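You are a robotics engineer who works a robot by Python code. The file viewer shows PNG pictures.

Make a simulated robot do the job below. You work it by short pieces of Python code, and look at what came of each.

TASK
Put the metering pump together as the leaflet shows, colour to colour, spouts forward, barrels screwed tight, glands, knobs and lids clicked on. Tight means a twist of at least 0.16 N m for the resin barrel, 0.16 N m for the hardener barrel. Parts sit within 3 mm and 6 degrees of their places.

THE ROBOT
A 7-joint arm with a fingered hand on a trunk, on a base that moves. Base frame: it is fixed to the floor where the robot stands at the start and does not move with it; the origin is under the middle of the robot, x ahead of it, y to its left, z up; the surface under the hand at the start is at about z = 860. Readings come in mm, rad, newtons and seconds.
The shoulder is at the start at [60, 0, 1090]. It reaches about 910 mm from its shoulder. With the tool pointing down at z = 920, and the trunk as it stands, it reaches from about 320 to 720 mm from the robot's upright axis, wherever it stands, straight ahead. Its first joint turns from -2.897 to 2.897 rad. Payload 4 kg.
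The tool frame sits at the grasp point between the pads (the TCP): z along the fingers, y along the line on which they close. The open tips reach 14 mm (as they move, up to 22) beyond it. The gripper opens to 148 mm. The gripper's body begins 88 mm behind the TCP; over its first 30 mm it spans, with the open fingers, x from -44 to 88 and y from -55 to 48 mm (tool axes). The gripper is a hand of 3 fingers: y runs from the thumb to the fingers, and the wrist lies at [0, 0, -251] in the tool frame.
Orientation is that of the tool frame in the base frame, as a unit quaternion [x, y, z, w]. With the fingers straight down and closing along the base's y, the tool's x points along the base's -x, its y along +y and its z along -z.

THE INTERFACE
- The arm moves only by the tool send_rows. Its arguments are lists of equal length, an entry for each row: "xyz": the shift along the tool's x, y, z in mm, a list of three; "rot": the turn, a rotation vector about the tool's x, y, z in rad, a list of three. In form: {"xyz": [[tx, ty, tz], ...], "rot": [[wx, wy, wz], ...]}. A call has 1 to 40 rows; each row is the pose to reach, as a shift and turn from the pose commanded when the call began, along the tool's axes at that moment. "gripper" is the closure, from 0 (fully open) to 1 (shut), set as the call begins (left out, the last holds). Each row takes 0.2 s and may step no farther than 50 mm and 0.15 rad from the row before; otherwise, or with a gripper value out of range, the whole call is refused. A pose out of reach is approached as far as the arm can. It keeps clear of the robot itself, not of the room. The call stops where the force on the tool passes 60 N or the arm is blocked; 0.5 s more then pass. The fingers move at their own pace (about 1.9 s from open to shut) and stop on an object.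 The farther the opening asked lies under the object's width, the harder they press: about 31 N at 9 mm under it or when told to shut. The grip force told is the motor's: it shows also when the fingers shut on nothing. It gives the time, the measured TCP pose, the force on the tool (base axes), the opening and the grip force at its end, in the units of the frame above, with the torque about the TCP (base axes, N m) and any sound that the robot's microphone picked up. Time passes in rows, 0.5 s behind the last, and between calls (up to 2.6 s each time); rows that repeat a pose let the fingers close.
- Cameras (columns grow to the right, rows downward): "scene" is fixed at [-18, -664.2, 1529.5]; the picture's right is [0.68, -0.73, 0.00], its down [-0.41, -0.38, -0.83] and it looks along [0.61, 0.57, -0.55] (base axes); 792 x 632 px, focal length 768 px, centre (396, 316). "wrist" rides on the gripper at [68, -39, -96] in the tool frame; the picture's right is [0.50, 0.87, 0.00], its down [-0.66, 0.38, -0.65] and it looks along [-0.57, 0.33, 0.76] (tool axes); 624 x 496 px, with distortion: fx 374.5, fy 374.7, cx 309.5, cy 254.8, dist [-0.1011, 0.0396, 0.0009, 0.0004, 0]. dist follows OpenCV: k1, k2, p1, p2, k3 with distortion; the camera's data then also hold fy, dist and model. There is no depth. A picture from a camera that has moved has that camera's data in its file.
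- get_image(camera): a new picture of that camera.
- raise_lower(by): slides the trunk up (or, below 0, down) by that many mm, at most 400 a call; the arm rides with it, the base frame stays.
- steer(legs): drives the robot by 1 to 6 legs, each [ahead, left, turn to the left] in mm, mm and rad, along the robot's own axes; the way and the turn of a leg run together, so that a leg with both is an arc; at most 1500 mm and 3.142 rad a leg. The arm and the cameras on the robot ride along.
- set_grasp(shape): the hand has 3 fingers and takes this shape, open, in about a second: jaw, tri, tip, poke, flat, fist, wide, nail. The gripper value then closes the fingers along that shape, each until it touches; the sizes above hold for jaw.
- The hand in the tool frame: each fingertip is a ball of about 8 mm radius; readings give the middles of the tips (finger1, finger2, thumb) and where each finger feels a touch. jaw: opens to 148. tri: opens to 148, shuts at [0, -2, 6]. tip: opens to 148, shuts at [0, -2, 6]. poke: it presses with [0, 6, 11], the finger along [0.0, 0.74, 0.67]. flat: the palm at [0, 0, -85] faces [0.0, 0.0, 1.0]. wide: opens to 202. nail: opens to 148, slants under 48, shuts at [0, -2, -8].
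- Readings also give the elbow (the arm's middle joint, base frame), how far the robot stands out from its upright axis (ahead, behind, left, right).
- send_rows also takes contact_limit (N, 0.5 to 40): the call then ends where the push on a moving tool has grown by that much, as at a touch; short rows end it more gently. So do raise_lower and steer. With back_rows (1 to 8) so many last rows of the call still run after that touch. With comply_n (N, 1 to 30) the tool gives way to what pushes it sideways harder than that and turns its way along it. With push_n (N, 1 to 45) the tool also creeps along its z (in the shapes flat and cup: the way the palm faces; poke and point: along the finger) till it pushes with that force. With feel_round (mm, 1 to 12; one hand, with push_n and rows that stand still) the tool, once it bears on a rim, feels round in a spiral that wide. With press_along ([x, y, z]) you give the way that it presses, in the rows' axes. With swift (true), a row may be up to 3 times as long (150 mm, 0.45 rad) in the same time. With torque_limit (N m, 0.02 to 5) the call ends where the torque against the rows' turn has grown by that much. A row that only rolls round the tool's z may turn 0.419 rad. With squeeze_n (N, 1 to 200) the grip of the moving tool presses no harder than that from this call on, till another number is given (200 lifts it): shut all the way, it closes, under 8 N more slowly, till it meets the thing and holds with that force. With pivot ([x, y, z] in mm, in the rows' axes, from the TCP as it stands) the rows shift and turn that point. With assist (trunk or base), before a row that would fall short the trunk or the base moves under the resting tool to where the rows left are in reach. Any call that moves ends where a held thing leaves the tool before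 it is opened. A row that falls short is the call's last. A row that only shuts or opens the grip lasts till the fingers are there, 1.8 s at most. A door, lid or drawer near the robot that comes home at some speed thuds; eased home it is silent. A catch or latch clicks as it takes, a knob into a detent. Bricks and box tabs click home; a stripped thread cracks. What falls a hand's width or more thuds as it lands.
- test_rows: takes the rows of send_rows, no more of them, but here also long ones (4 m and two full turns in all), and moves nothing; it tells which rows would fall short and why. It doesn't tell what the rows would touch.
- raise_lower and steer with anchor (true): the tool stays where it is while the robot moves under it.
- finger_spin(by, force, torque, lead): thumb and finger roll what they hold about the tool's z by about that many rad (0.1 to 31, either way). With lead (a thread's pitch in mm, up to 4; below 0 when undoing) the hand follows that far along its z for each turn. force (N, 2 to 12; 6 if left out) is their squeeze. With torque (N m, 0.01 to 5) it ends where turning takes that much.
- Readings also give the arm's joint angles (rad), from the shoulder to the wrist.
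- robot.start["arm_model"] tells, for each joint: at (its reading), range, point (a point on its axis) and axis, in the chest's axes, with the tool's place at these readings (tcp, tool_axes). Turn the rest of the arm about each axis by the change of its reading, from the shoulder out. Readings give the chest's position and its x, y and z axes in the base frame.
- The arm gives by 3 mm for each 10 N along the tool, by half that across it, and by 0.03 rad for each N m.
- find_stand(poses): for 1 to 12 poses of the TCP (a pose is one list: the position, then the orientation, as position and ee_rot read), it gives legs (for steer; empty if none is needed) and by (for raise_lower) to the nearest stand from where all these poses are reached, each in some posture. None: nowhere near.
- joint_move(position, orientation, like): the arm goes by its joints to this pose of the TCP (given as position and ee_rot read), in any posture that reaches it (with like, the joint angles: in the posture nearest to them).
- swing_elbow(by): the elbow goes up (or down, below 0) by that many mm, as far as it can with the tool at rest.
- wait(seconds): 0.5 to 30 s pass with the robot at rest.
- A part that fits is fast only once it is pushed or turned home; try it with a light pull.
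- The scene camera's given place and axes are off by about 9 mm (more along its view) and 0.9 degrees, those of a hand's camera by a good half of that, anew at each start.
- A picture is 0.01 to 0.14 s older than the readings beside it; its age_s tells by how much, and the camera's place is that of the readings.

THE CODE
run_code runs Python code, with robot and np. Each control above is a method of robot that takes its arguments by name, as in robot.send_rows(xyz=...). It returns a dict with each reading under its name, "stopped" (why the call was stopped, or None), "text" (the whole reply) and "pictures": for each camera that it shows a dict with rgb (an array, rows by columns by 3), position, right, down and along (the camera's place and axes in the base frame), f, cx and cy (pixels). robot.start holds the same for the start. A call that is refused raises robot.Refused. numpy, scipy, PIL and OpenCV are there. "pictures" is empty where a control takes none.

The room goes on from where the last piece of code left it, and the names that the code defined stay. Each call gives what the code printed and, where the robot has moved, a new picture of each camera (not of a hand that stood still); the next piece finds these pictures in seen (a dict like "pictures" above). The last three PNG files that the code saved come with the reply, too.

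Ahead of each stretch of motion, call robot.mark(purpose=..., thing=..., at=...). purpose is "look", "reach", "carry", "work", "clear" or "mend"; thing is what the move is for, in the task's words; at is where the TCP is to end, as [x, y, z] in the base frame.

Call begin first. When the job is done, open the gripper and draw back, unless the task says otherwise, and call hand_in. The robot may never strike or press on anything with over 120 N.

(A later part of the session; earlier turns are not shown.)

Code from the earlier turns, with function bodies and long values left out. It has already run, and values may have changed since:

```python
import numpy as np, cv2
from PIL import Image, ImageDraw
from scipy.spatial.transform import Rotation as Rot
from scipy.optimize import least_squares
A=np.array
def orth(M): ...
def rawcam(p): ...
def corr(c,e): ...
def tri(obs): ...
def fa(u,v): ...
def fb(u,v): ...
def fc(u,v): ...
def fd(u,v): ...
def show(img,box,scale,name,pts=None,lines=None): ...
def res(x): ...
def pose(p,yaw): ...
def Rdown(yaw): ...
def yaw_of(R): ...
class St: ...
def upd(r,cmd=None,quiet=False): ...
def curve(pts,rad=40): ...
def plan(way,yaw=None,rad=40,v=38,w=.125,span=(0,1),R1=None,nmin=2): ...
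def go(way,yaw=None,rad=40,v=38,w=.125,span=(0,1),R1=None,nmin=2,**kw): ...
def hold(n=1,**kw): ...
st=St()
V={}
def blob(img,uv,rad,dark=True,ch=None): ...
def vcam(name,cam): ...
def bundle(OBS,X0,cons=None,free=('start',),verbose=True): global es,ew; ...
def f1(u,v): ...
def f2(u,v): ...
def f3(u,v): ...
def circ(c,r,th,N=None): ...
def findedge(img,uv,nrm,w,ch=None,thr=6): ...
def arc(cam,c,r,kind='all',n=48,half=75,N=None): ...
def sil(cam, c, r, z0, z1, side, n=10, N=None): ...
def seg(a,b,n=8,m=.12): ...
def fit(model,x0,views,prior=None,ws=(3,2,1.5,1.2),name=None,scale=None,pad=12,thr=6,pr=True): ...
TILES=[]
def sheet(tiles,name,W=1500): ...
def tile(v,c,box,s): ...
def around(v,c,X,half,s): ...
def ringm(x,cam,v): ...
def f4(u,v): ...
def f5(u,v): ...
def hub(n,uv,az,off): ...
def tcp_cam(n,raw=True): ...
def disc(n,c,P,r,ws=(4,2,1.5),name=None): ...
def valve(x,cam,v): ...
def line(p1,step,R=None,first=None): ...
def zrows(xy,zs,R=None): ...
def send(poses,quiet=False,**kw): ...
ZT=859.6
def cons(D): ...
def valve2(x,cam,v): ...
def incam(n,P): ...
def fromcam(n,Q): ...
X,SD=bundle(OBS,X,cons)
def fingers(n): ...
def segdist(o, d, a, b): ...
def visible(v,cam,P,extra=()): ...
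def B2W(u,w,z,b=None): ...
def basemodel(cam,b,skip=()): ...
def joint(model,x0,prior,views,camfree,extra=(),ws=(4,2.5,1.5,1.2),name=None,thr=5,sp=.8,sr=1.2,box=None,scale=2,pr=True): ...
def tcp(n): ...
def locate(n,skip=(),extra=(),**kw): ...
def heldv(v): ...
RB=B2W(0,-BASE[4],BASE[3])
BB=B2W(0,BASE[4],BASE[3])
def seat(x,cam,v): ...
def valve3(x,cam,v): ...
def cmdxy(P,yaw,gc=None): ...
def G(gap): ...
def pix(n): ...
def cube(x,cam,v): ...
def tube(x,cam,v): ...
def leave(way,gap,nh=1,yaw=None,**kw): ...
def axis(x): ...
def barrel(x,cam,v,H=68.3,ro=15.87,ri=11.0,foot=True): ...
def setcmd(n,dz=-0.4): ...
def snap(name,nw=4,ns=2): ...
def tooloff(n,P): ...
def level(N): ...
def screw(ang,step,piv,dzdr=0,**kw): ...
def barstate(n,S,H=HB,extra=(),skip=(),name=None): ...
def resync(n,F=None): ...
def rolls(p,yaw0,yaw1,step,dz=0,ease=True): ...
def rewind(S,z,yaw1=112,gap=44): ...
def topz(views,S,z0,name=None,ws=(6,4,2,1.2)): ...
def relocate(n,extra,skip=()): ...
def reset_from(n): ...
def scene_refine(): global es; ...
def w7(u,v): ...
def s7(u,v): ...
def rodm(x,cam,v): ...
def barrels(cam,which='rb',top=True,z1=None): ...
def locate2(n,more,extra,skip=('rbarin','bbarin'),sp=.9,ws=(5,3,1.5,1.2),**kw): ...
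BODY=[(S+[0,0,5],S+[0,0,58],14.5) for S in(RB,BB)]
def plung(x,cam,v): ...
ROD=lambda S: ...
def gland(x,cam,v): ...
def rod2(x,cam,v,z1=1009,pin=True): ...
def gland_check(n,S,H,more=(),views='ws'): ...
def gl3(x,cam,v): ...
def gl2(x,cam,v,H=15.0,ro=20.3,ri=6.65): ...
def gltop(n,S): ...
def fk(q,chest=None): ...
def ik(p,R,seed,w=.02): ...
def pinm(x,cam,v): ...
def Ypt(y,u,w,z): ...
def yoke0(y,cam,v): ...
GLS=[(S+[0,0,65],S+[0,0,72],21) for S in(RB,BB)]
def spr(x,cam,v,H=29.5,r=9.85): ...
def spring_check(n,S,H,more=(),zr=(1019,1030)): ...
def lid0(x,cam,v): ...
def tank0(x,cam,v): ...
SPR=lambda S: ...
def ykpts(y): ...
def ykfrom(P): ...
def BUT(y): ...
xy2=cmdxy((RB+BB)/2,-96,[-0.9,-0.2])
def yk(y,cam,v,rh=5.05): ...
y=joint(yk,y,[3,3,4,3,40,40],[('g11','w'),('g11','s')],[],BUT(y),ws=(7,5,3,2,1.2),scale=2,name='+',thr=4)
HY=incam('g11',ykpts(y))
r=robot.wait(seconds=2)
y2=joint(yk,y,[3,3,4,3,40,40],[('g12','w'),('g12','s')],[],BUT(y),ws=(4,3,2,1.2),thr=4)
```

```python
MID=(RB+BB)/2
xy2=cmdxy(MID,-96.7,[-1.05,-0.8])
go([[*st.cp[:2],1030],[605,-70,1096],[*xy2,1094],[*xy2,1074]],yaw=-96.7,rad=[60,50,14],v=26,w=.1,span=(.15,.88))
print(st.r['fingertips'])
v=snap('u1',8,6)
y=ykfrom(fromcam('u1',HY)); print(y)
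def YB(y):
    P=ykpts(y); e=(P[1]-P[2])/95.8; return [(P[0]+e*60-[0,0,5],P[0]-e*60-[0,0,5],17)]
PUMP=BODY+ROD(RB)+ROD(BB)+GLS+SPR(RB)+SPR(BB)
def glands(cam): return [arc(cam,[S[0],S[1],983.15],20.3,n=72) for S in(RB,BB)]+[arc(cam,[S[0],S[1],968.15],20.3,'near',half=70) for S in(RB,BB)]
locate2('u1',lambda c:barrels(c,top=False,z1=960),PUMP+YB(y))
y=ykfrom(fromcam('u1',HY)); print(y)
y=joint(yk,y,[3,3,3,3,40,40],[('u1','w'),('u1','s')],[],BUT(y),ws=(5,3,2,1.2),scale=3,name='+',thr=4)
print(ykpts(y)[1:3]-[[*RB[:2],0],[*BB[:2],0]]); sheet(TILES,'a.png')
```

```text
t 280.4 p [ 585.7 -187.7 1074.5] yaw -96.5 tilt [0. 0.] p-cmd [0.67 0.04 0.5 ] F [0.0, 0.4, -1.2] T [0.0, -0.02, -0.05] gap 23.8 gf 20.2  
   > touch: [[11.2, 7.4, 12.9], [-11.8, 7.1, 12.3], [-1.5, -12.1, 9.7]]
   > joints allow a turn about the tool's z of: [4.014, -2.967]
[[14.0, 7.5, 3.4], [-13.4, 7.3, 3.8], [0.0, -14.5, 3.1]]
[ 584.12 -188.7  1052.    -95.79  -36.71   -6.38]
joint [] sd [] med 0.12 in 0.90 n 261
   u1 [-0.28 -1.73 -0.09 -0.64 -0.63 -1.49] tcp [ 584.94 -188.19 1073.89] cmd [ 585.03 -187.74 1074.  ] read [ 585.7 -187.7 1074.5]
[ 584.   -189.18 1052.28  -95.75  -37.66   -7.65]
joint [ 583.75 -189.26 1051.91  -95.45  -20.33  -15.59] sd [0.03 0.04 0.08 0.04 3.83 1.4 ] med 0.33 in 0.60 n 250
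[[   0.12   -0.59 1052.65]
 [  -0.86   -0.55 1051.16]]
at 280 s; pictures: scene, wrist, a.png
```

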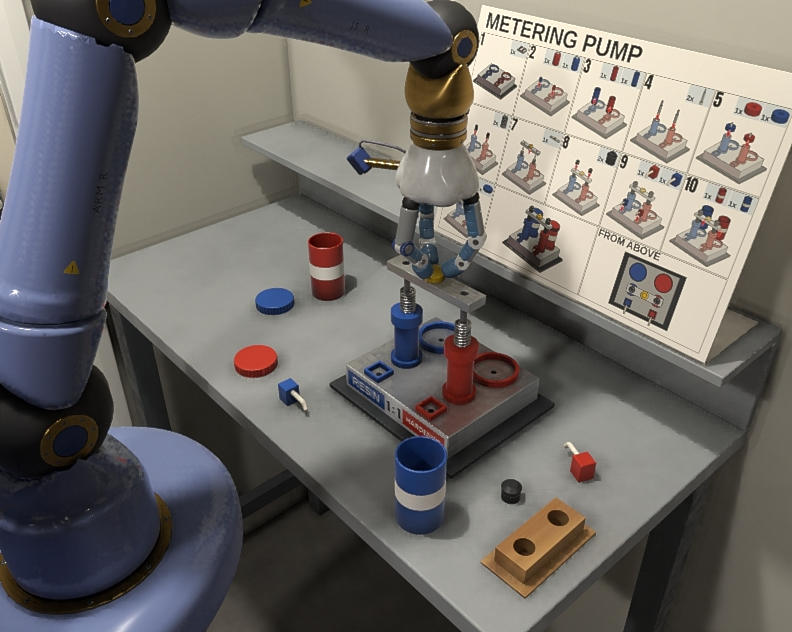

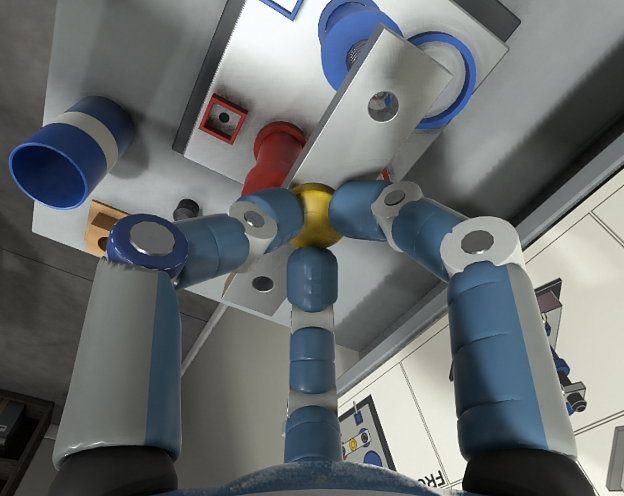

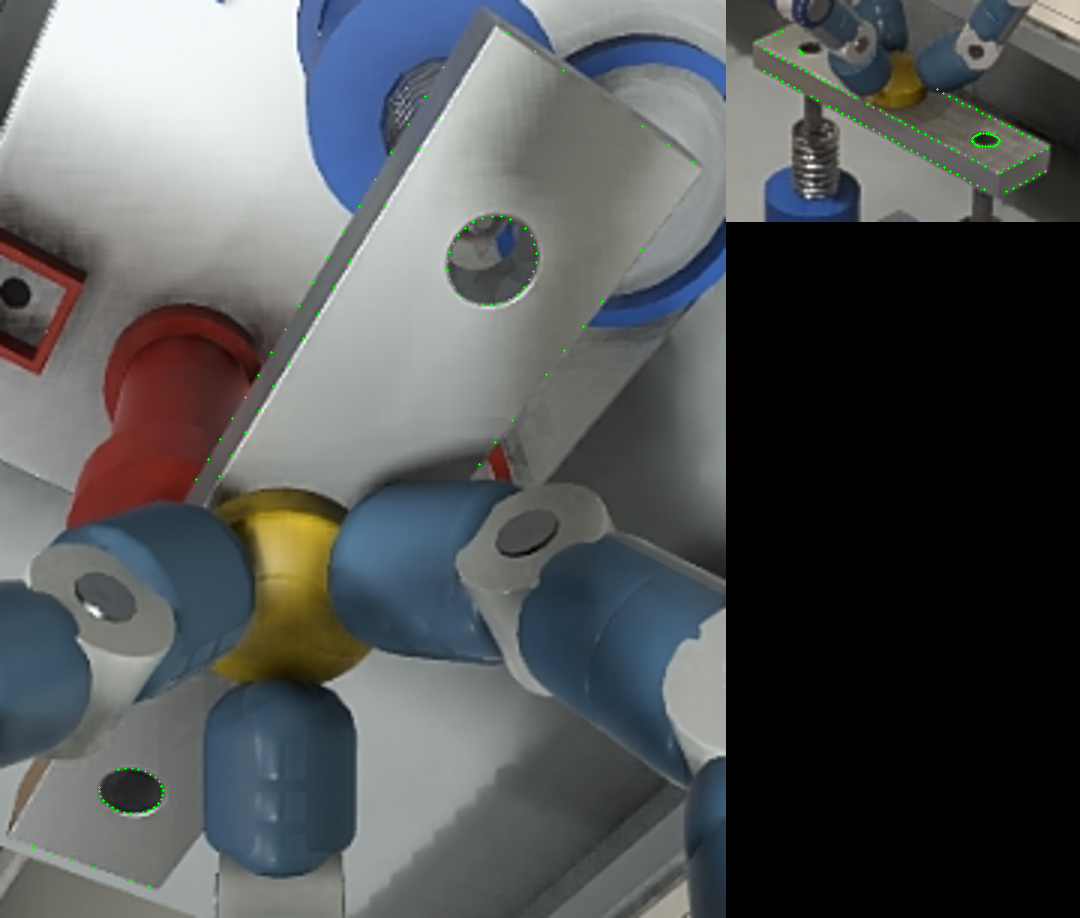

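```python
resync('u1')
y[4]=-25; y[5]=-11; P=ykpts(y); N=(P[3]-P[0])/10
Q=Rot.from_euler('z',-96.02-y[3],degrees=True).as_matrix()@Rot.from_rotvec(np.cross(N,[0,0,1.])).as_matrix()
hc=P[0]-5*N; new=st.cp+Q@(hc-st.cp); xy=st.cp[:2]+(MID[:2]+[0.1,-0.3]-new[:2]); R1=Q@st.cR; print(xy-st.cp[:2])
zs=[1073,1071.5,1070,1068.5,1067,1065.5,1064,1062,1059,1056,1053,1050,1048]+list(np.arange(1046.8,1040,-1.2))
r=send(zrows(xy,zs,R1),contact_limit=3); print(st.cp); st.yaw=yaw_of(st.cR)
v=snap('u2',6,4)
y=ykfrom(fromcam('u2',HY)); locate2('u2',lambda c:barrels(c,top=False,z1=960),PUMP+YB(y))
y=ykfrom(fromcam('u2',HY)); print(y)
PINS=[(S+[0,0,118],S+[0,0,128],5) for S in(RB,BB)]
y=joint(yk,y,[3,3,3,3,40,40],[('u2','w'),('u2','s')],[],BUT(y)+PINS,ws=(5,3,2,1.2),thr=4)
sheet([tile('u2','w',(210,10,470,330),2.5),around('u2','s',MID+[0,0,110],65,6)],'a.png')
```

```text
resync by [-0.09 -0.45  0.29]
[-0.11  0.07]
t 284.2 p [ 584.2 -188.7 1046.7] yaw -97.3 tilt [  7.  -23.1] p-cmd [0. 0. 0.] F [0.0, -0.3, 1.5] T [-0.02, -0.01, -0.03] gap 23.8 gf 19.6 STOP: stopped in row 16: the force on the tool changed by as much as was asked; the commanded pose now lies on the row's line, as far along as the tool got
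   > touch: [[10.7, 6.5, 11.7], [-11.0, 6.7, 11.6], [-0.6, -13.3, 9.5]]
   > joints allow a turn about the tool's z of: [4.014, -3.142]
   > stopped in row 16: the force on the tool changed by as much as was asked; the commanded pose now lies on the row's line, as far along as the tool got
[ 584.83 -188.12 1046.7 ]
joint [] sd [] med 0.12 in 0.91 n 291
   u2 [-0.73 -1.13 -0.02 -0.5  -0.78 -0.84] tcp [ 584.74 -187.7  1046.64] cmd [ 584.83 -188.12 1046.7 ] read [ 584.2 -188.7 1046.7]
[ 584.28 -188.49 1025.02  -96.51  -15.71    3.4 ]
joint [ 584.09 -188.47 1024.78  -96.02   -7.18   -7.49] sd [0.04 0.05 0.09 0.05 3.82 1.6 ] med 0.32 in 0.67 n 197
at 284 s; pictures: scene, wrist, a.png
```

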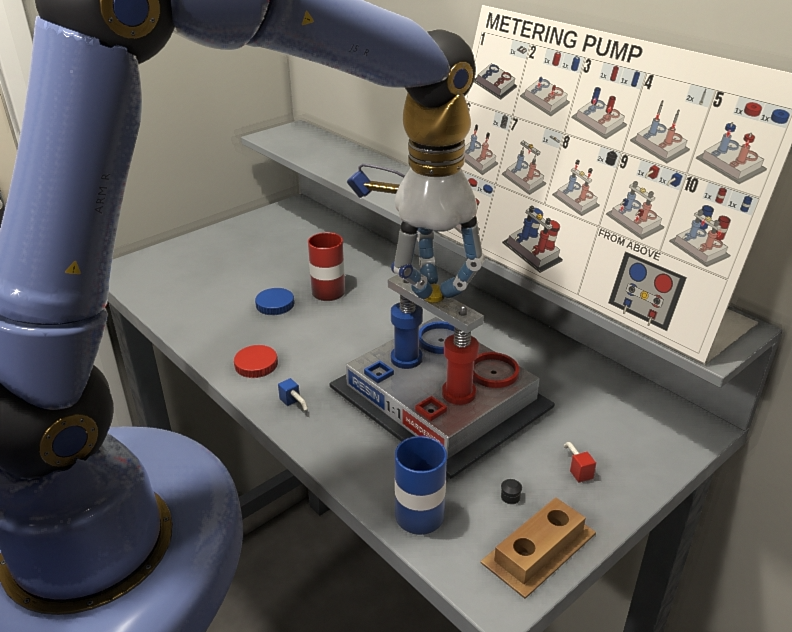

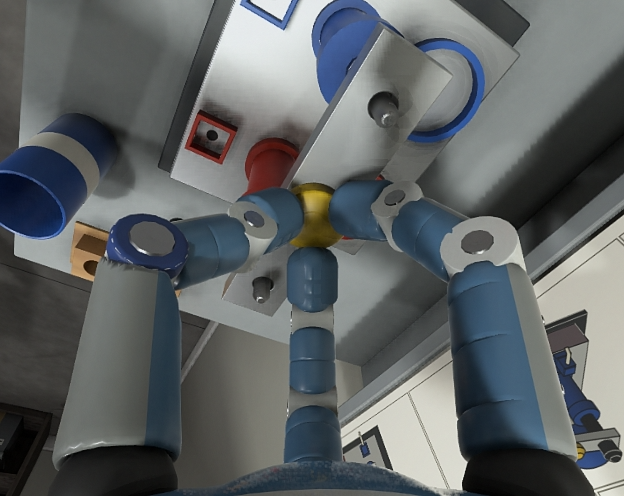

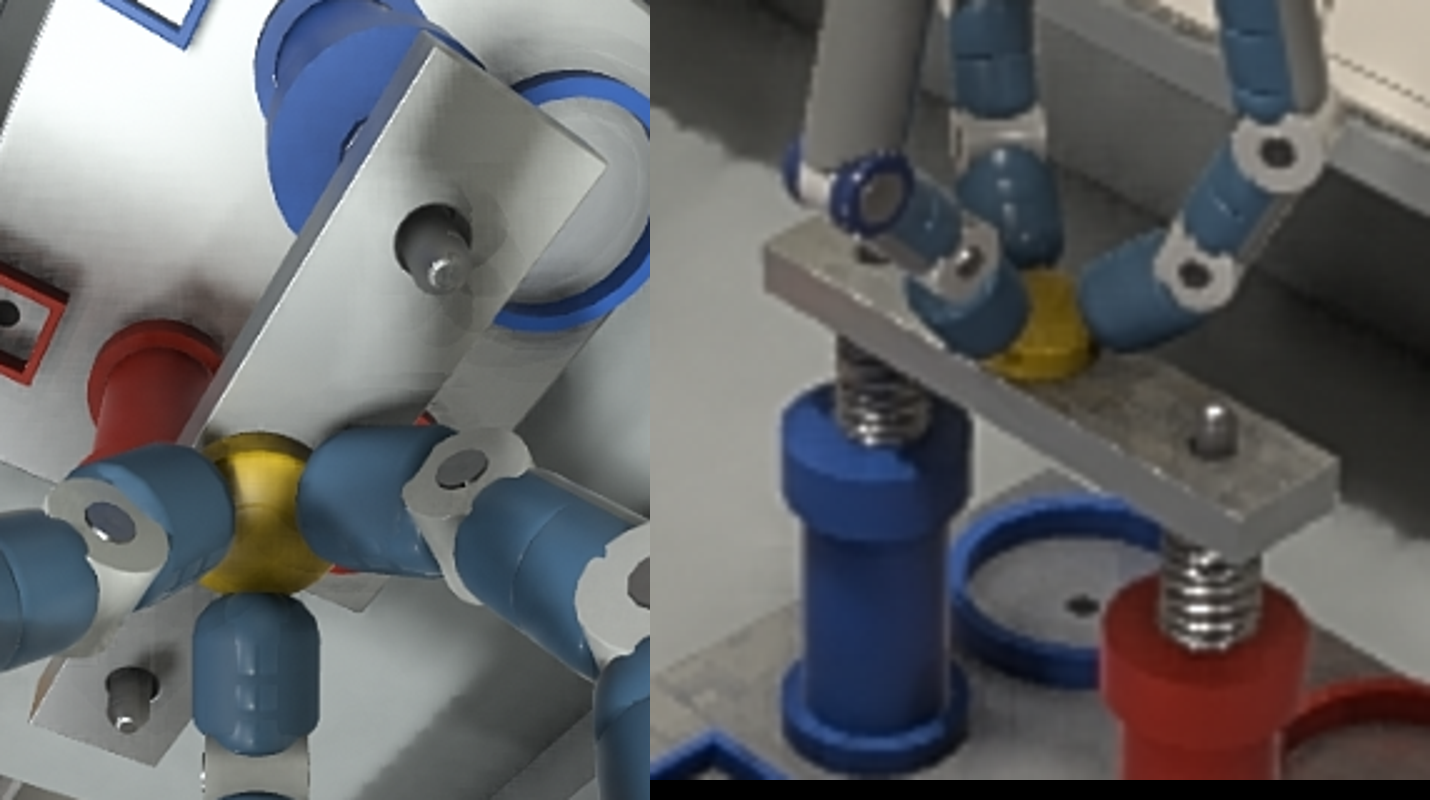

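```python
def knob0(x,cam,v):
    cx,cy,zt,rt,zc,rc,rb=x
    return [arc(cam,[cx,cy,zt],rt,n=36),arc(cam,[cx,cy,zc],rc,(60,300),n=48),arc(cam,[cx,cy,ZT],rb,'near',half=70),sil(cam,[cx,cy,ZT],rb,ZT+1,ZT+6,1,4),sil(cam,[cx,cy,ZT],rb,ZT+1,ZT+6,-1,4)]
xK2=joint(knob0,[*X['knob2'][:2],879.6,6.6,875,12,10.5],[2,2,2,1,2,2,2],[('a2','w'),('a4','w'),('q1','w'),('q2','w'),('q7','w'),('r1','w')],[],name='+',scale=6,thr=3)
K1=tri([(vcam('p6','w'),(62,77)),(vcam('p5','w'),(620,82)),(vcam('start','s'),(404,319))]); print(K1)
xK1=joint(knob0,[*K1[0][:2],*xK2[2:]],[3,3,0,0,0,0,0],[('p6','w'),('p7','w'),('p4','w'),('s2','w'),('t4','w')],[],name='+',scale=5,thr=3,ws=(6,4,2,1.2))
sheet(TILES,'a.png')
```

```text
joint [ 521.05 -359.1   879.77    6.5   874.91   11.91   11.63] sd [0.02 0.02 0.04 0.02 0.05 0.02 0.03] med 0.21 in 0.79 n 502
(array([690.55, -46.45, 873.36]), [1.2524422400404331, 2.7345434577710406, 1.8607064967650173])
joint [690.9  -46.48] sd [0.02 0.02] med 0.29 in 0.68 n 407
at 284 s; pictures: a.png
```

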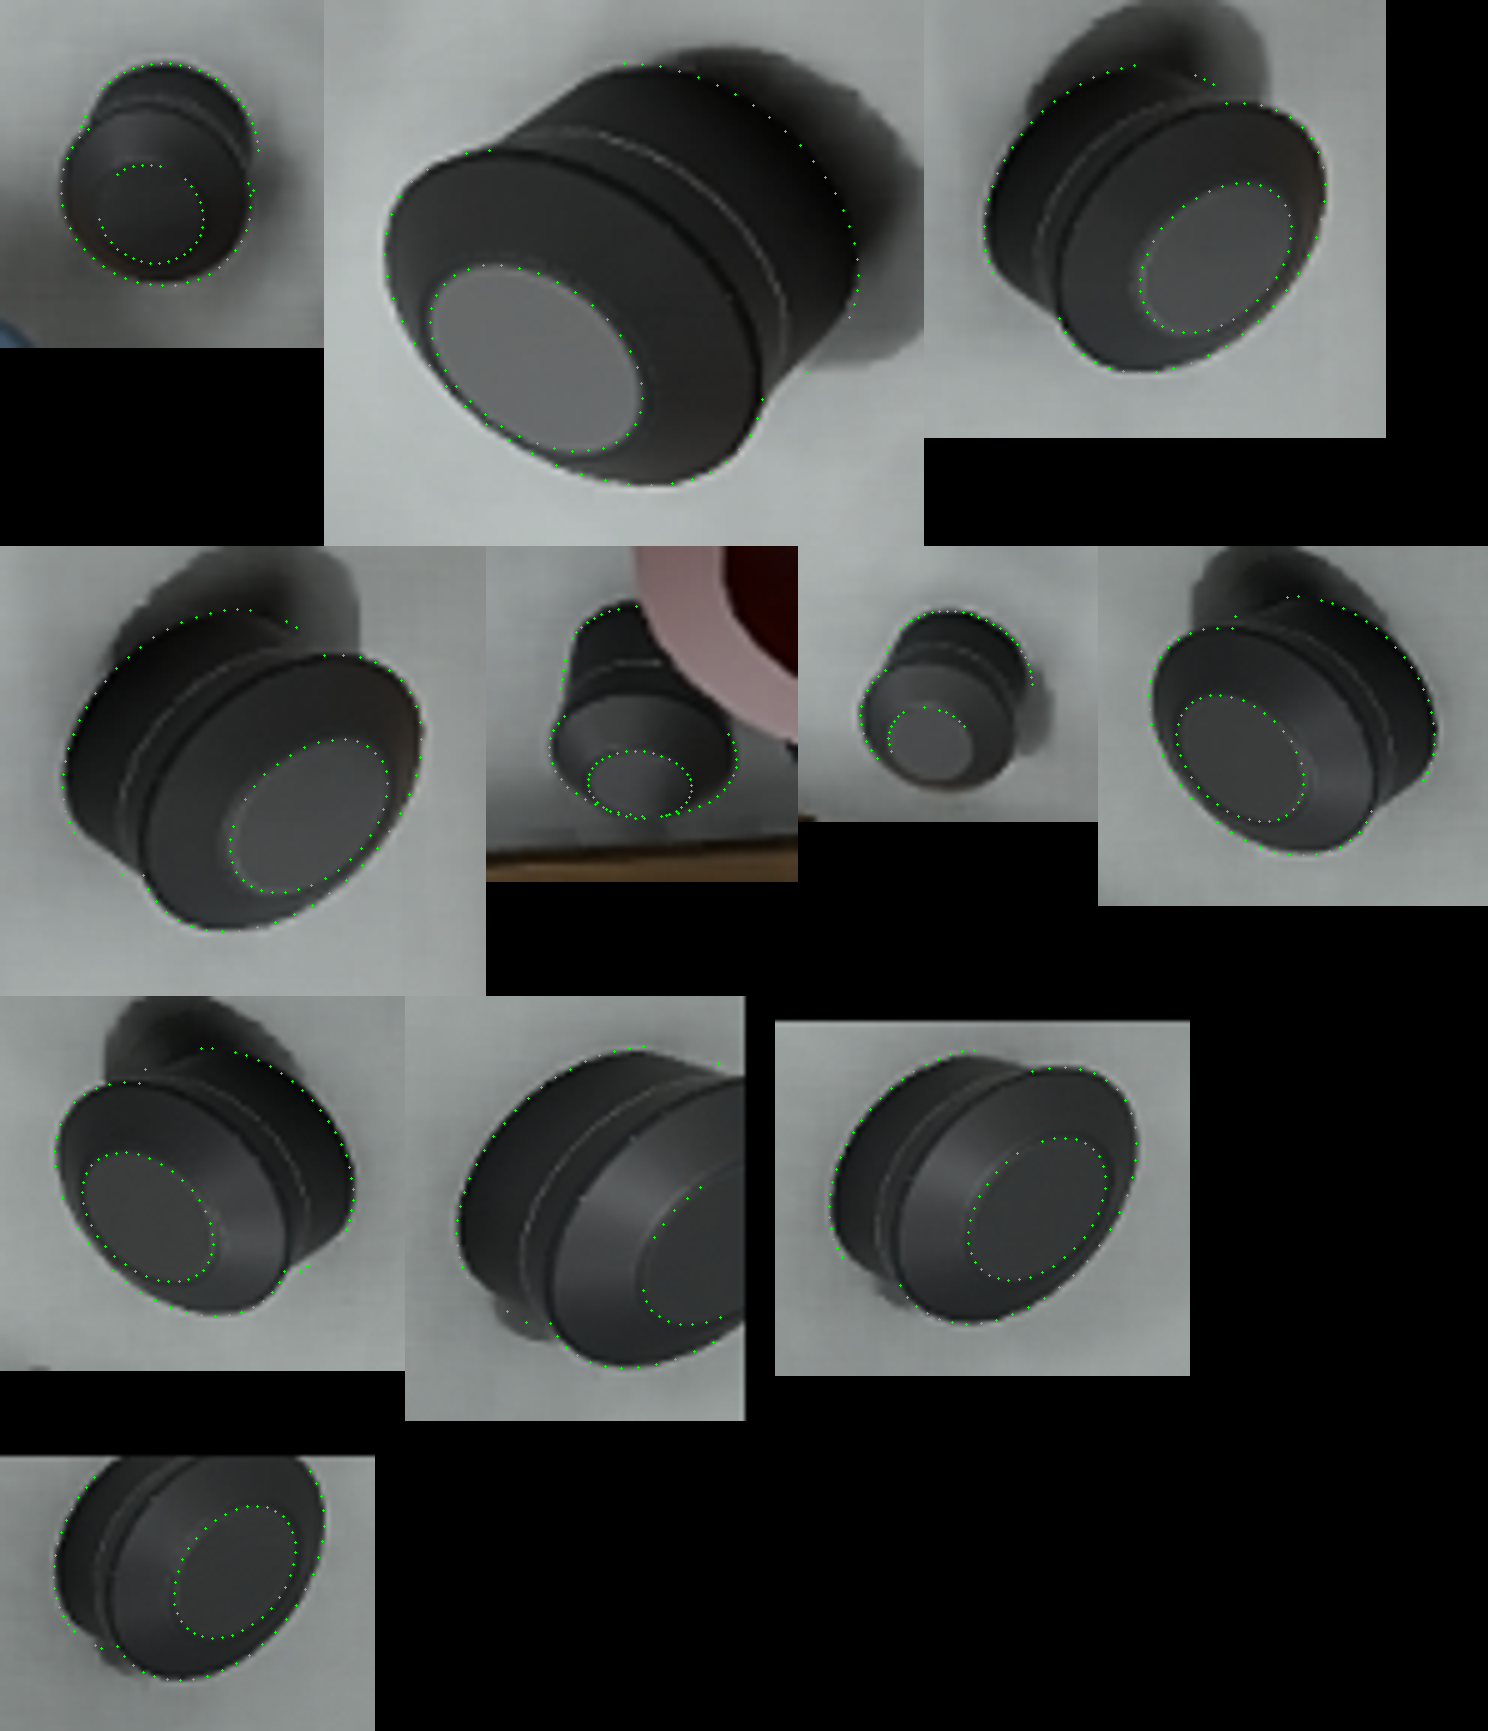

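```python
c1=vcam('start','s')
lf=tri([(c1,(434.5,232)),(vcam('start','w'),(230.5,385)),(vcam('a1','w'),(337,377))]); print('leaflet foot',lf)
print('shelf corner',tri([(c1,(241,139)),(vcam('start','w'),(462,459))]))
print(c1.onz([(722,381),(708,362)],lf[0][2]))
ZV=858.3
resync('u2',[0,0,2.5])
if lf[0][0]>790:
    robot.mark(purpose='clear',thing='yoke',at=[*MID[:2],1075])
    send([(st.cp+[0,0,2],st.cR)],gripper=G(40))
    xy=cmdxy(xK1,-66,[-0.5,-0.2])
    robot.mark(purpose='reach',thing='knob',at=[*xy,877.5])
    go([[*MID[:2],1095],[*xy,1060],[*xy,908]],yaw=-66,rad=[25,45],span=(.1,.7))
    v=snap('k1',6,4)
    def kn(x,cam,v):
        c,N=axis(x); return [arc(cam,c,6.5,n=48,N=N),arc(cam,c-4.9*N,11.9,(60,300),n=60,N=N),arc(cam,c-21.4*N,11.0,'near',half=70,N=N)]
    x=joint(kn,[*xK1[:2],879.7,0,0],[3,3,1.5,0,0],[('k1','w')],[],name='+',scale=5,thr=3,ws=(6,4,2,1.2))
    TILES.append(around('k1','s',MID+[0,0,110],65,6)); sheet(TILES,'a.png')
```

```text
leaflet foot (array([ 739.91,  -61.59, 1006.16]), [1.075603152889312, 0.7188251232486287, 1.7200326006022562])
shelf corner (array([ 792.02,  441.39, 1001.24]), [1.8796868774974602, 1.8796868774974196])
[[ 682.76 -502.26 1006.16]
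 [ 704.79 -477.41 1006.16]]
resync by [-0.1   0.42 -0.41]
at 284 s; pictures: none, as the robot has not moved
```

```python
def shelf(x,cam,v):
    x0,sl,zt,th=x; ys=np.linspace(-490,430,120); xs=x0+sl*ys
    return [np.stack([xs,ys,0*ys+zt],1),np.stack([xs,ys,0*ys+zt-th],1)]
xSh=joint(shelf,[741,.113,1004,18],[8,.01,8,5],[('start','s'),('start','w'),('a1','w'),('a2','w'),('r1','w'),('r3','w'),('s1','w'),('p12','w')],[],ws=(8,5,3,1.5),thr=4)
T=[]
for n,c in(('start','s'),('start','w'),('r3','w'),('p12','w')):
    cam=vcam(n,c); Ls=shelf(xSh,cam,None); P=np.vstack(Ls); ok=((P-cam.p)@cam.R[:,2])>.6*np.linalg.norm(P-cam.p,axis=1)
    im=Image.fromarray(V[n][c]['rgb']).copy(); d=ImageDraw.Draw(im)
    for u,w in cam.proj(P[ok]): d.point((u,w),fill=(0,255,0))
    T.append(im)
sheet(T,'a.png',1420)
```

```text
joint [ 710.77    0.11 1036.43   18.57] sd [0.25 0.   0.2  0.08] med 0.23 in 0.74 n 269
at 284 s; pictures: a.png
```

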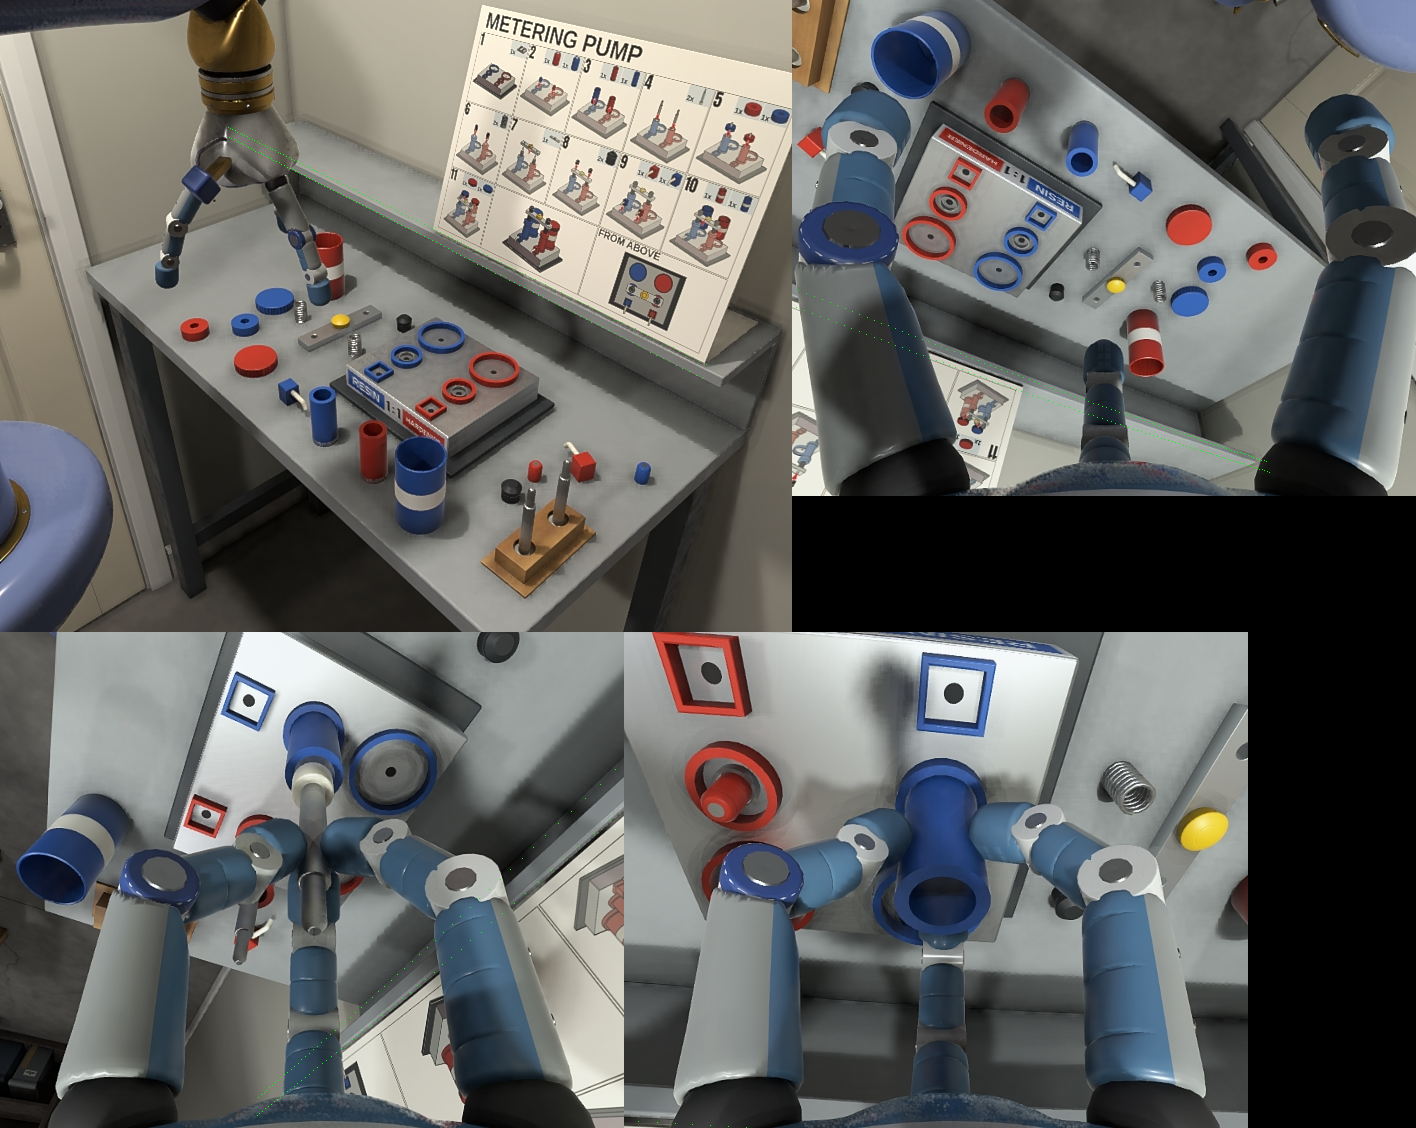

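```python
def yel(n,c,uv,rad): return blob(V[n][c]['rgb'],uv,rad,ch=[-.5,-.5,1])
ob=[(vcam('start','s'),yel('start','s',(644.5,295.5),6)),(vcam('r1','w'),yel('r1','w',(407,433),9)),(vcam('a2','w'),yel('a2','w',(408,469),9)),(vcam('t1','w'),yel('t1','w',(404,431),9))]
print([A(o[1]) for o in ob]); print(tri(ob))
sheet([tile('r1','w',(330,200,624,496),2.4),tile('p12','w',(160,270,480,496),2.4),tile('r3','s',(660,290,792,460),4),tile('r3','s',(225,105,345,215),5)],'a.png',1500)
```

```text
[array([644.49, 295.38]), array([407.98, 433.27]), array([409.08, 467.92]), array([408.34, 428.81])]
(array([ 711.55, -389.98, 1051.98]), [0.18393412329579037, 0.039906052411205054, 0.19619680956036803, 0.2064093157053262])
at 284 s; pictures: a.png
```

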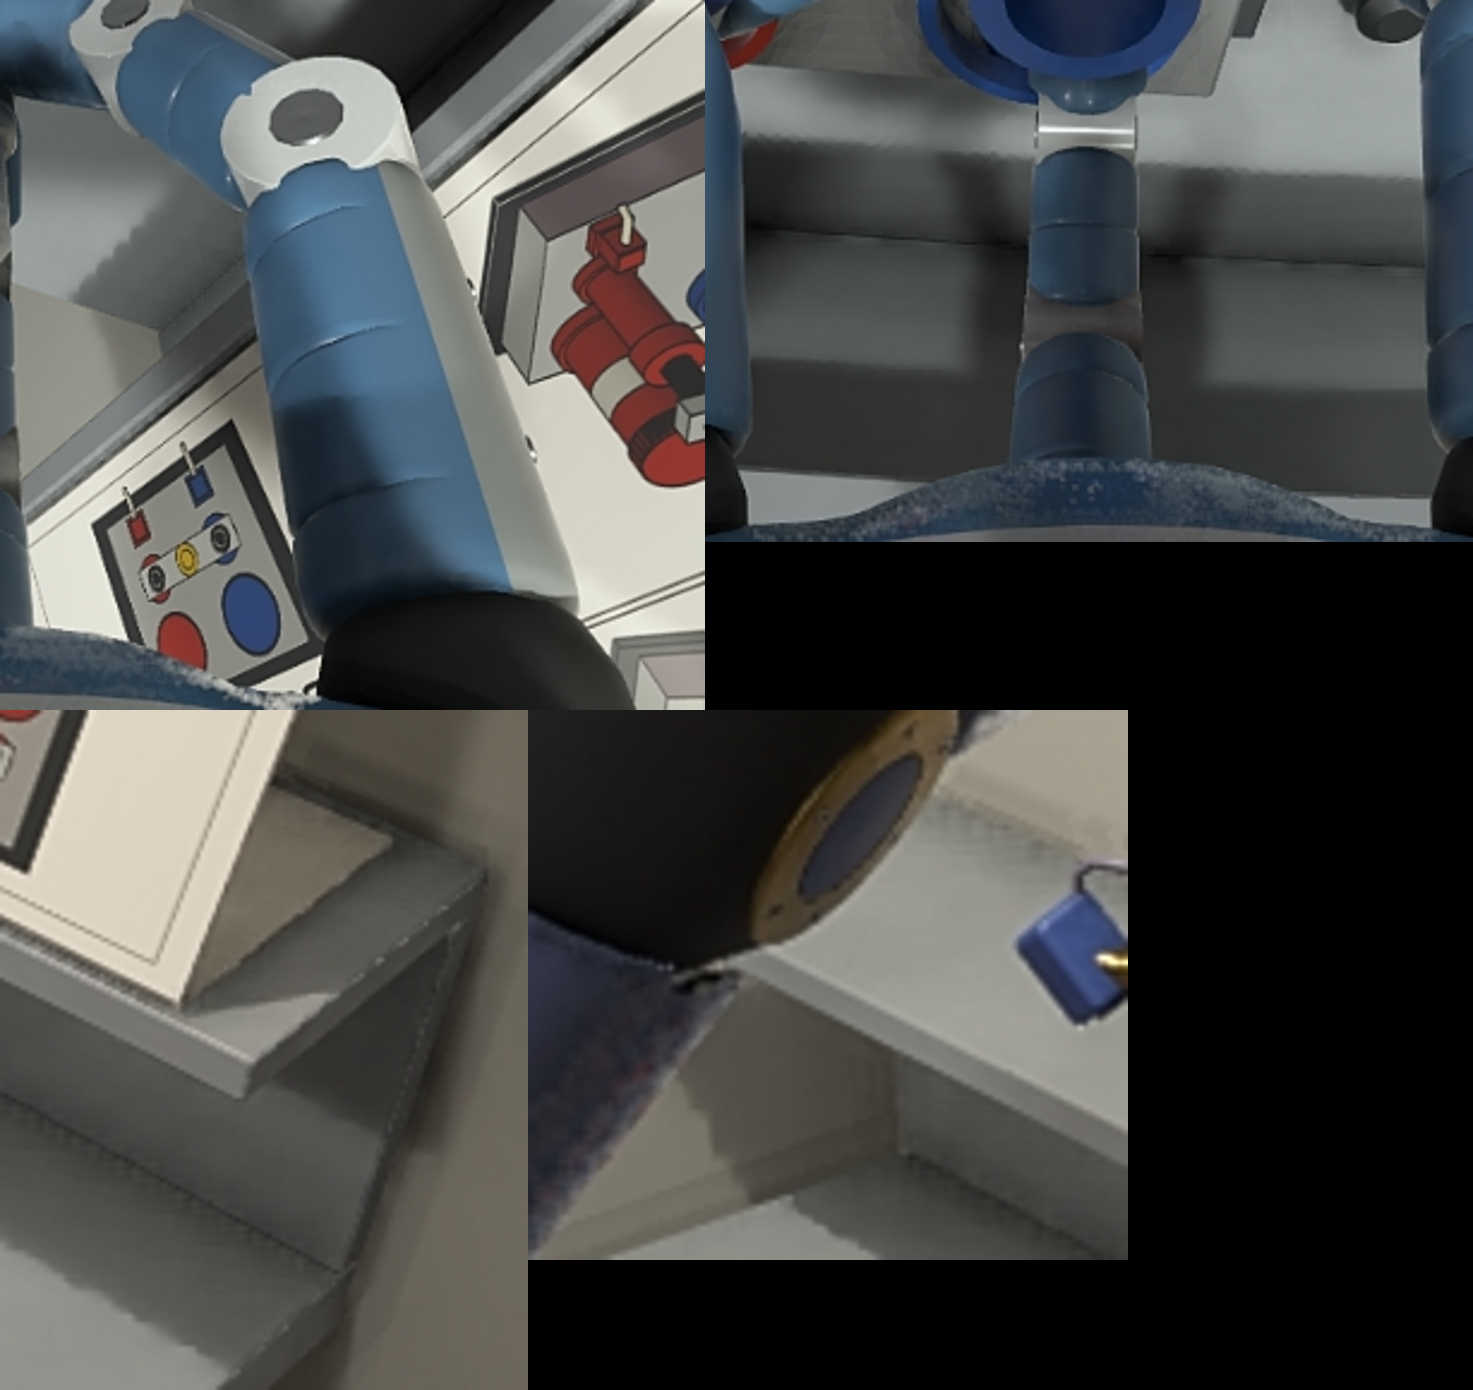

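```python
obs=[(vcam('p12','w'),[(180.8,464.2),(460,477)]),(vcam('r1','w'),[(503,255.4),(563,203.3),(339,400)]),(vcam('r3','s'),[(720.8,387),(660,290+(958-710)/4),(345,105+(1165-710)/5)])]
def res(x):
    a=A([x[0],0,x[2]]); d=A([x[1],1,0]); r=[]
    for c,uvs in obs:
        for ry in c.ray(uvs): n=np.cross(ry,d); r.append((a-c.p)@n/np.linalg.norm(n))
    return r
s=least_squares(res,[740,.11,985]); print('lower edge x0,slope,z',s.x,s.fun); SH=s.x
c=vcam('r3','s'); ry=c.ray((724,379))[0]; t=(SH[0]+SH[1]*c.p[1]-c.p[0])/(ry[0]-SH[1]*ry[1]); print('top corner',c.p+t*ry)
zt=(c.p+t*ry)[2]; print('leaflet foot',c.onz([(705,364),(434.5,232)],zt))
# outline of the hand in the scene view, with rings of known radius
T=[]
for n in('t1','p9','f1'):
    p,R=tcp(n); cam=vcam(n,'s'); Ls=[cam.proj(circ(p+[0,0,h],r,np.linspace(0,6.3,60))) for h,r in((100,48),(120,48),(160,36),(251,45))]
    u=cam.proj(p+[0,0,140])[0].astype(int); T.append(show(V[n]['s']['rgb'],(u[0]-70,max(0,u[1]-130),u[0]+70,u[1]+110),3.5,'a.png',None,Ls))
sheet(T,'a.png')
```

```text
lower edge x0,slope,z [744.48   0.11 992.78] [ 0.96  0.15  1.03 -0.41  2.11  0.3  -3.88 -0.18]
top corner [ 690.63 -501.68 1003.84]
leaflet foot [[ 702.41 -475.59 1003.84]
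 [ 743.74  -57.32 1003.84]]
at 284 s; pictures: a.png
```

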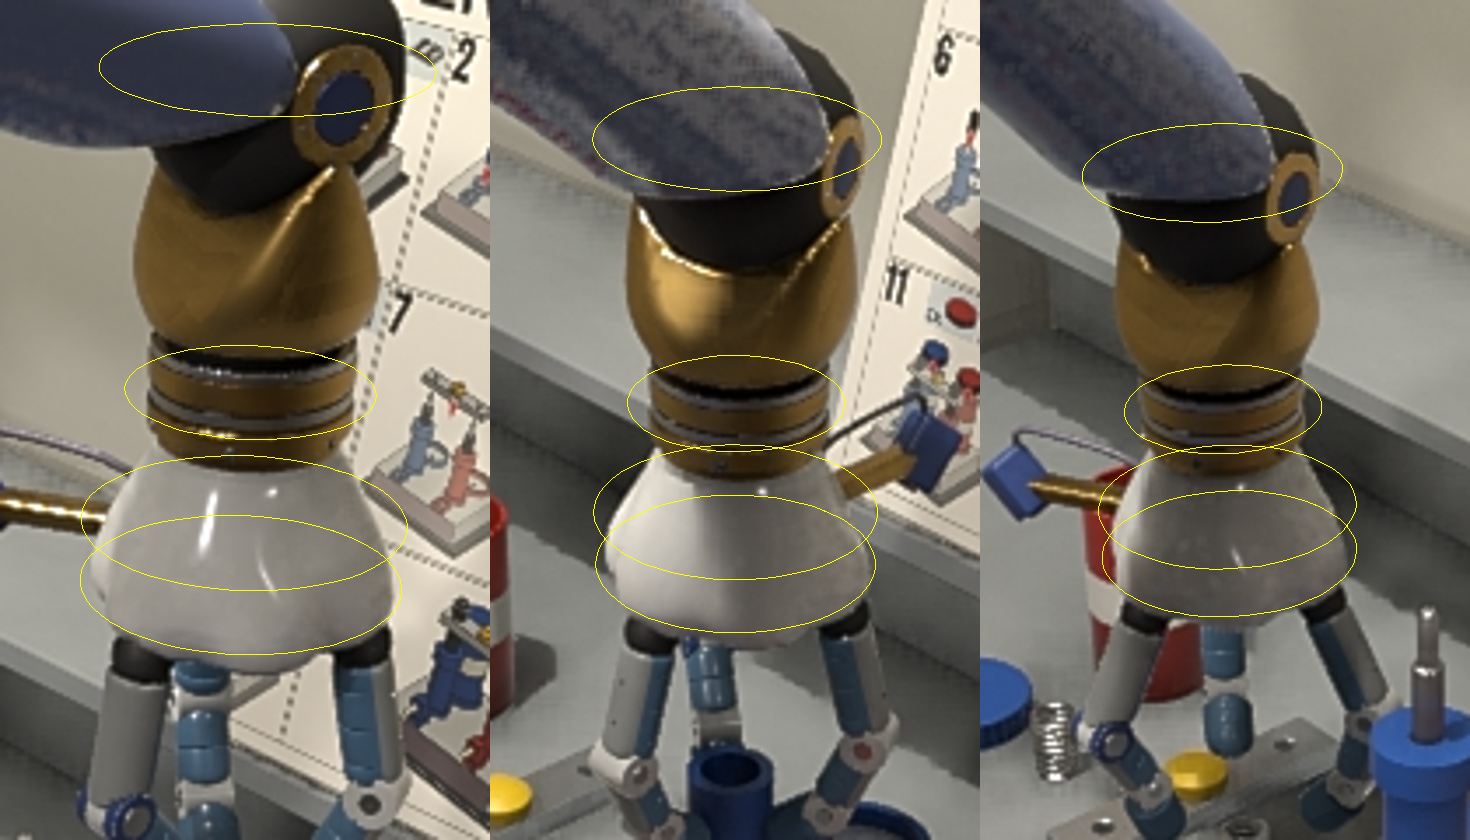

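```python
def Rlean(yaw,lean,az=174.):
    d=A([np.cos(np.radians(az)),np.sin(np.radians(az)),0]); return Rot.from_rotvec(np.cross([0,0,1.],d)*np.radians(lean)).as_matrix()@Rdown(yaw)
RK=Rlean(-96,7.5); up=-RK[:,2]; print(up)
robot.mark(purpose='clear',thing='yoke',at=[*MID[:2],1075])
send([(st.cp+[0,0,2],st.cR)],gripper=G(37))
# middle of the three tips 13.4 mm over the table
pk=A([xK1[0],xK1[1],ZT+13.4])-RK@A([-0.5,-0.2,6.0]); print(pk)
robot.mark(purpose='reach',thing='knob',at=list(pk))
go([[*MID[:2],1092],pk+up*205,pk+up*135],R1=RK,rad=[22,45],span=(.1,.7)); st.yaw=-96
v=snap('k0',6,4)
p,R=tcp('k0'); print(p,st.cp)
def kn(x,cam,v):
    c,N=axis(x); return [arc(cam,c,6.5,n=48,N=N),arc(cam,c-4.9*N,11.9,(60,300),n=60,N=N),arc(cam,c-21.4*N,11.0,'near',half=70,N=N)]
x=joint(kn,[*xK1[:2],879.7,0,0],[3,3,.5,0,0],[('k0','w')],[],thr=3,ws=(6,4,2,1.2))
cam=vcam('k0','w'); ys=np.linspace(-300,100,80); Ls=[]
for z in(991,1004):
    P=np.stack([SH[0]+SH[1]*ys,ys,0*ys+z],1); ok=((P-cam.p)@cam.R[:,2])>.62*np.linalg.norm(P-cam.p,axis=1); Ls.append(cam.proj(P[ok]))
sheet([show(v['w']['rgb'],(300,150,624,496),2.2,'a.png',None,Ls),around('k0','s',MID+[0,0,110],60,6)],'a.png')
```

```text
[-0.13  0.01  0.99]
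t 284.8 p [ 584.6 -187.7 1049.8] yaw -97.3 tilt [  7.  -23.1] p-cmd [-0.14  0.    1.51] F [-0.1, -0.1, -0.4] T [0.02, 0.0, 0.02] gap 29.7 gf 0.0  
   > joints allow a turn about the tool's z of: [4.014, -3.142]
[690.37 -45.92 878.97]
t 287.3 p [ 673.3  -43.9 1012.8] yaw -95.9 tilt [ -13.7 -128.3] p-cmd [ 0.45  0.18 -0.02] F [0.0, 0.7, 1.1] T [0.02, -0.03, 0.02] gap 35.4 gf 0.1  
   > joints allow a turn about the tool's z of: [3.491, -3.84]
[ 672.85  -44.08 1012.42] [ 672.85  -44.08 1012.82]
joint [691.78 -46.79 878.82] sd [0.12 0.13 0.38] med 0.14 in 0.87 n 92
at 287 s; pictures: scene, wrist, a.png
```

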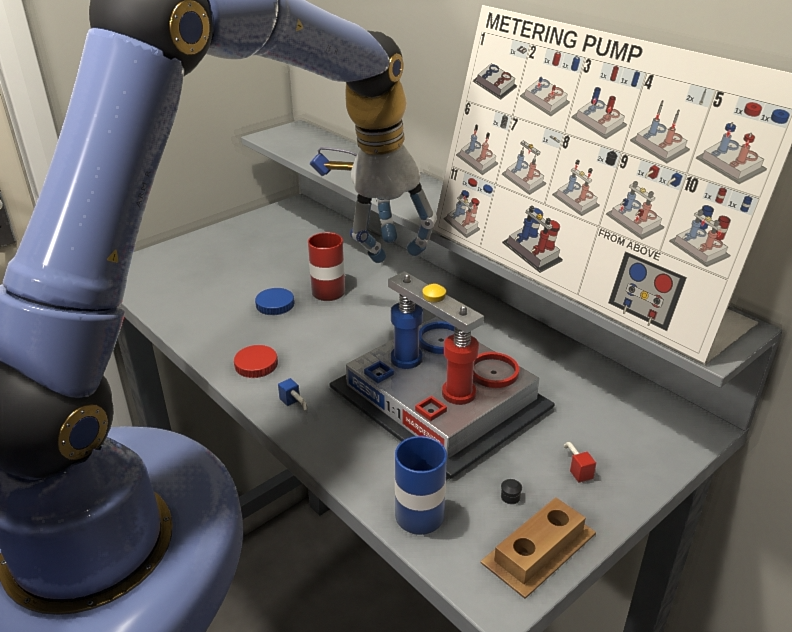

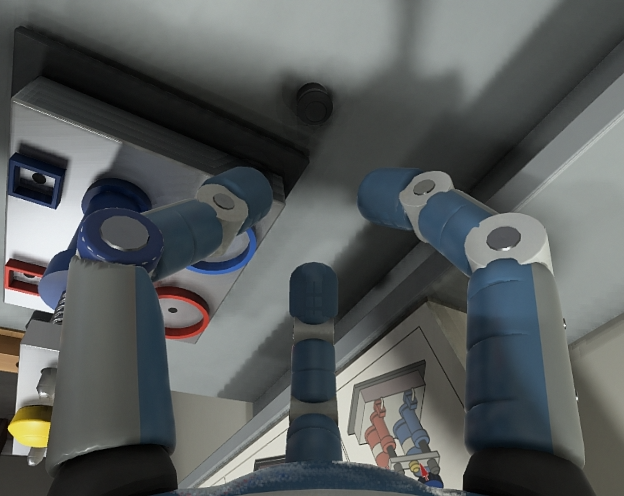

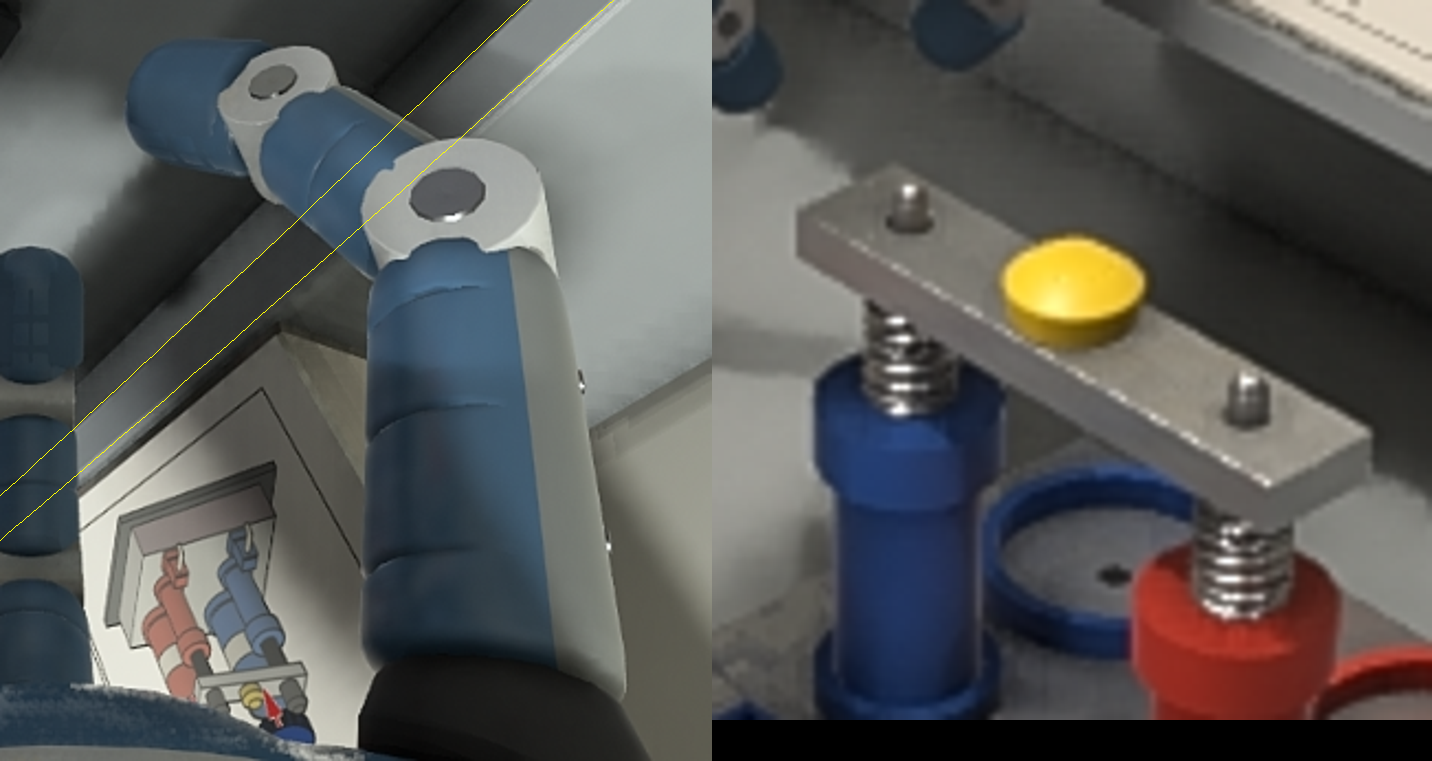

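```python
pk=A([691.3,-46.6,ZT+13.4])-RK@A([-0.5,-0.2,6.0])
r=send(line(pk+up*30,8),contact_limit=5)
assert not r['stopped']
v=snap('k1',6,1)
x=joint(kn,[691.3,-46.6,879.7,0,0],[3,3,1.5,0,0],[('k1','w')],[],thr=3,ws=(6,4,2,1.2),name='+',scale=4)
assert np.linalg.norm(x[:2]-[691.3,-46.6])<3
pk=A([x[0],x[1],x[2]-879.7+ZT+13.4])-RK@A([-0.5,-0.2,6.0]); print(pk)
r=send([(pk+up*d,RK) for d in(26,21,16,11,7,4,2,0)],contact_limit=3)
send([(st.cp,st.cR)],gripper=1.0,squeeze_n=12); print(st.r['fingertips'])
v=snap('g13',6,1)
xk=joint(kn,[*x[:3],0,0],[3,3,1,30,30],[('g13','w')],[],thr=3,ws=(6,4,2,1.2),name='+',scale=5)
c,N=axis(xk); HK=incam('g13',[c,c-21.4*N]); ob=tooloff('g13',fromcam('g13',HK)); print(ob)
sheet(TILES,'a.png')
```

```text
t 291.9 p [688.5 -45.5 909.7] yaw -95.9 tilt [ -13.7 -128.3] p-cmd [1.62 0.13 0.98] F [0.0, -0.9, -0.2] T [0.01, -0.02, -0.01] gap 35.4 gf 0.1  
   > joints allow a turn about the tool's z of: [3.491, -3.84]
joint [691.41 -46.89 878.77] sd [0.11 0.14 0.25] med 0.13 in 0.85 n 86
[690.88 -46.33 878.04]
t 294.0 p [691.2 -47.5 878.6] yaw -95.9 tilt [ -13.7 -128.3] p-cmd [ 0.32 -1.17  0.56] F [-0.1, -0.6, 1.2] T [-0.01, 0.02, -0.03] gap 35.4 gf 0.0  
   > touch: [-, -, [0.3, -29.5, 15.1]]
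   > joints allow a turn about the tool's z of: [3.491, -4.014]
t 295.4 p [691.3 -47.5 878.3] yaw -95.9 tilt [ -15.2 -129.6] p-cmd [ 0.42 -1.17  0.26] F [1.4, -0.3, 0.5] T [0.04, 0.0, 0.01] gap 16.9 gf 11.9  
   > mean force: [-0.03, 0.04, 0.32]
   > touch: [[8.8, 5.6, 4.9], [-11.0, 7.0, 3.7], [0.2, -10.3, 6.4]]
   > joints allow a turn about the tool's z of: [3.491, -4.014]
[[13.7, 8.1, 5.8], [-16.4, 10.1, 5.1], [0.6, -15.2, 5.8]]
joint [691.23 -47.33 880.67 -51.2   19.06] sd [0.14 0.21 0.25 5.06 4.57] med 0.13 in 0.93 n 61
[[-0.97  0.83 -2.94]
 [-1.19 -0.82 18.39]]
at 295 s; pictures: scene, wrist, a.png
```

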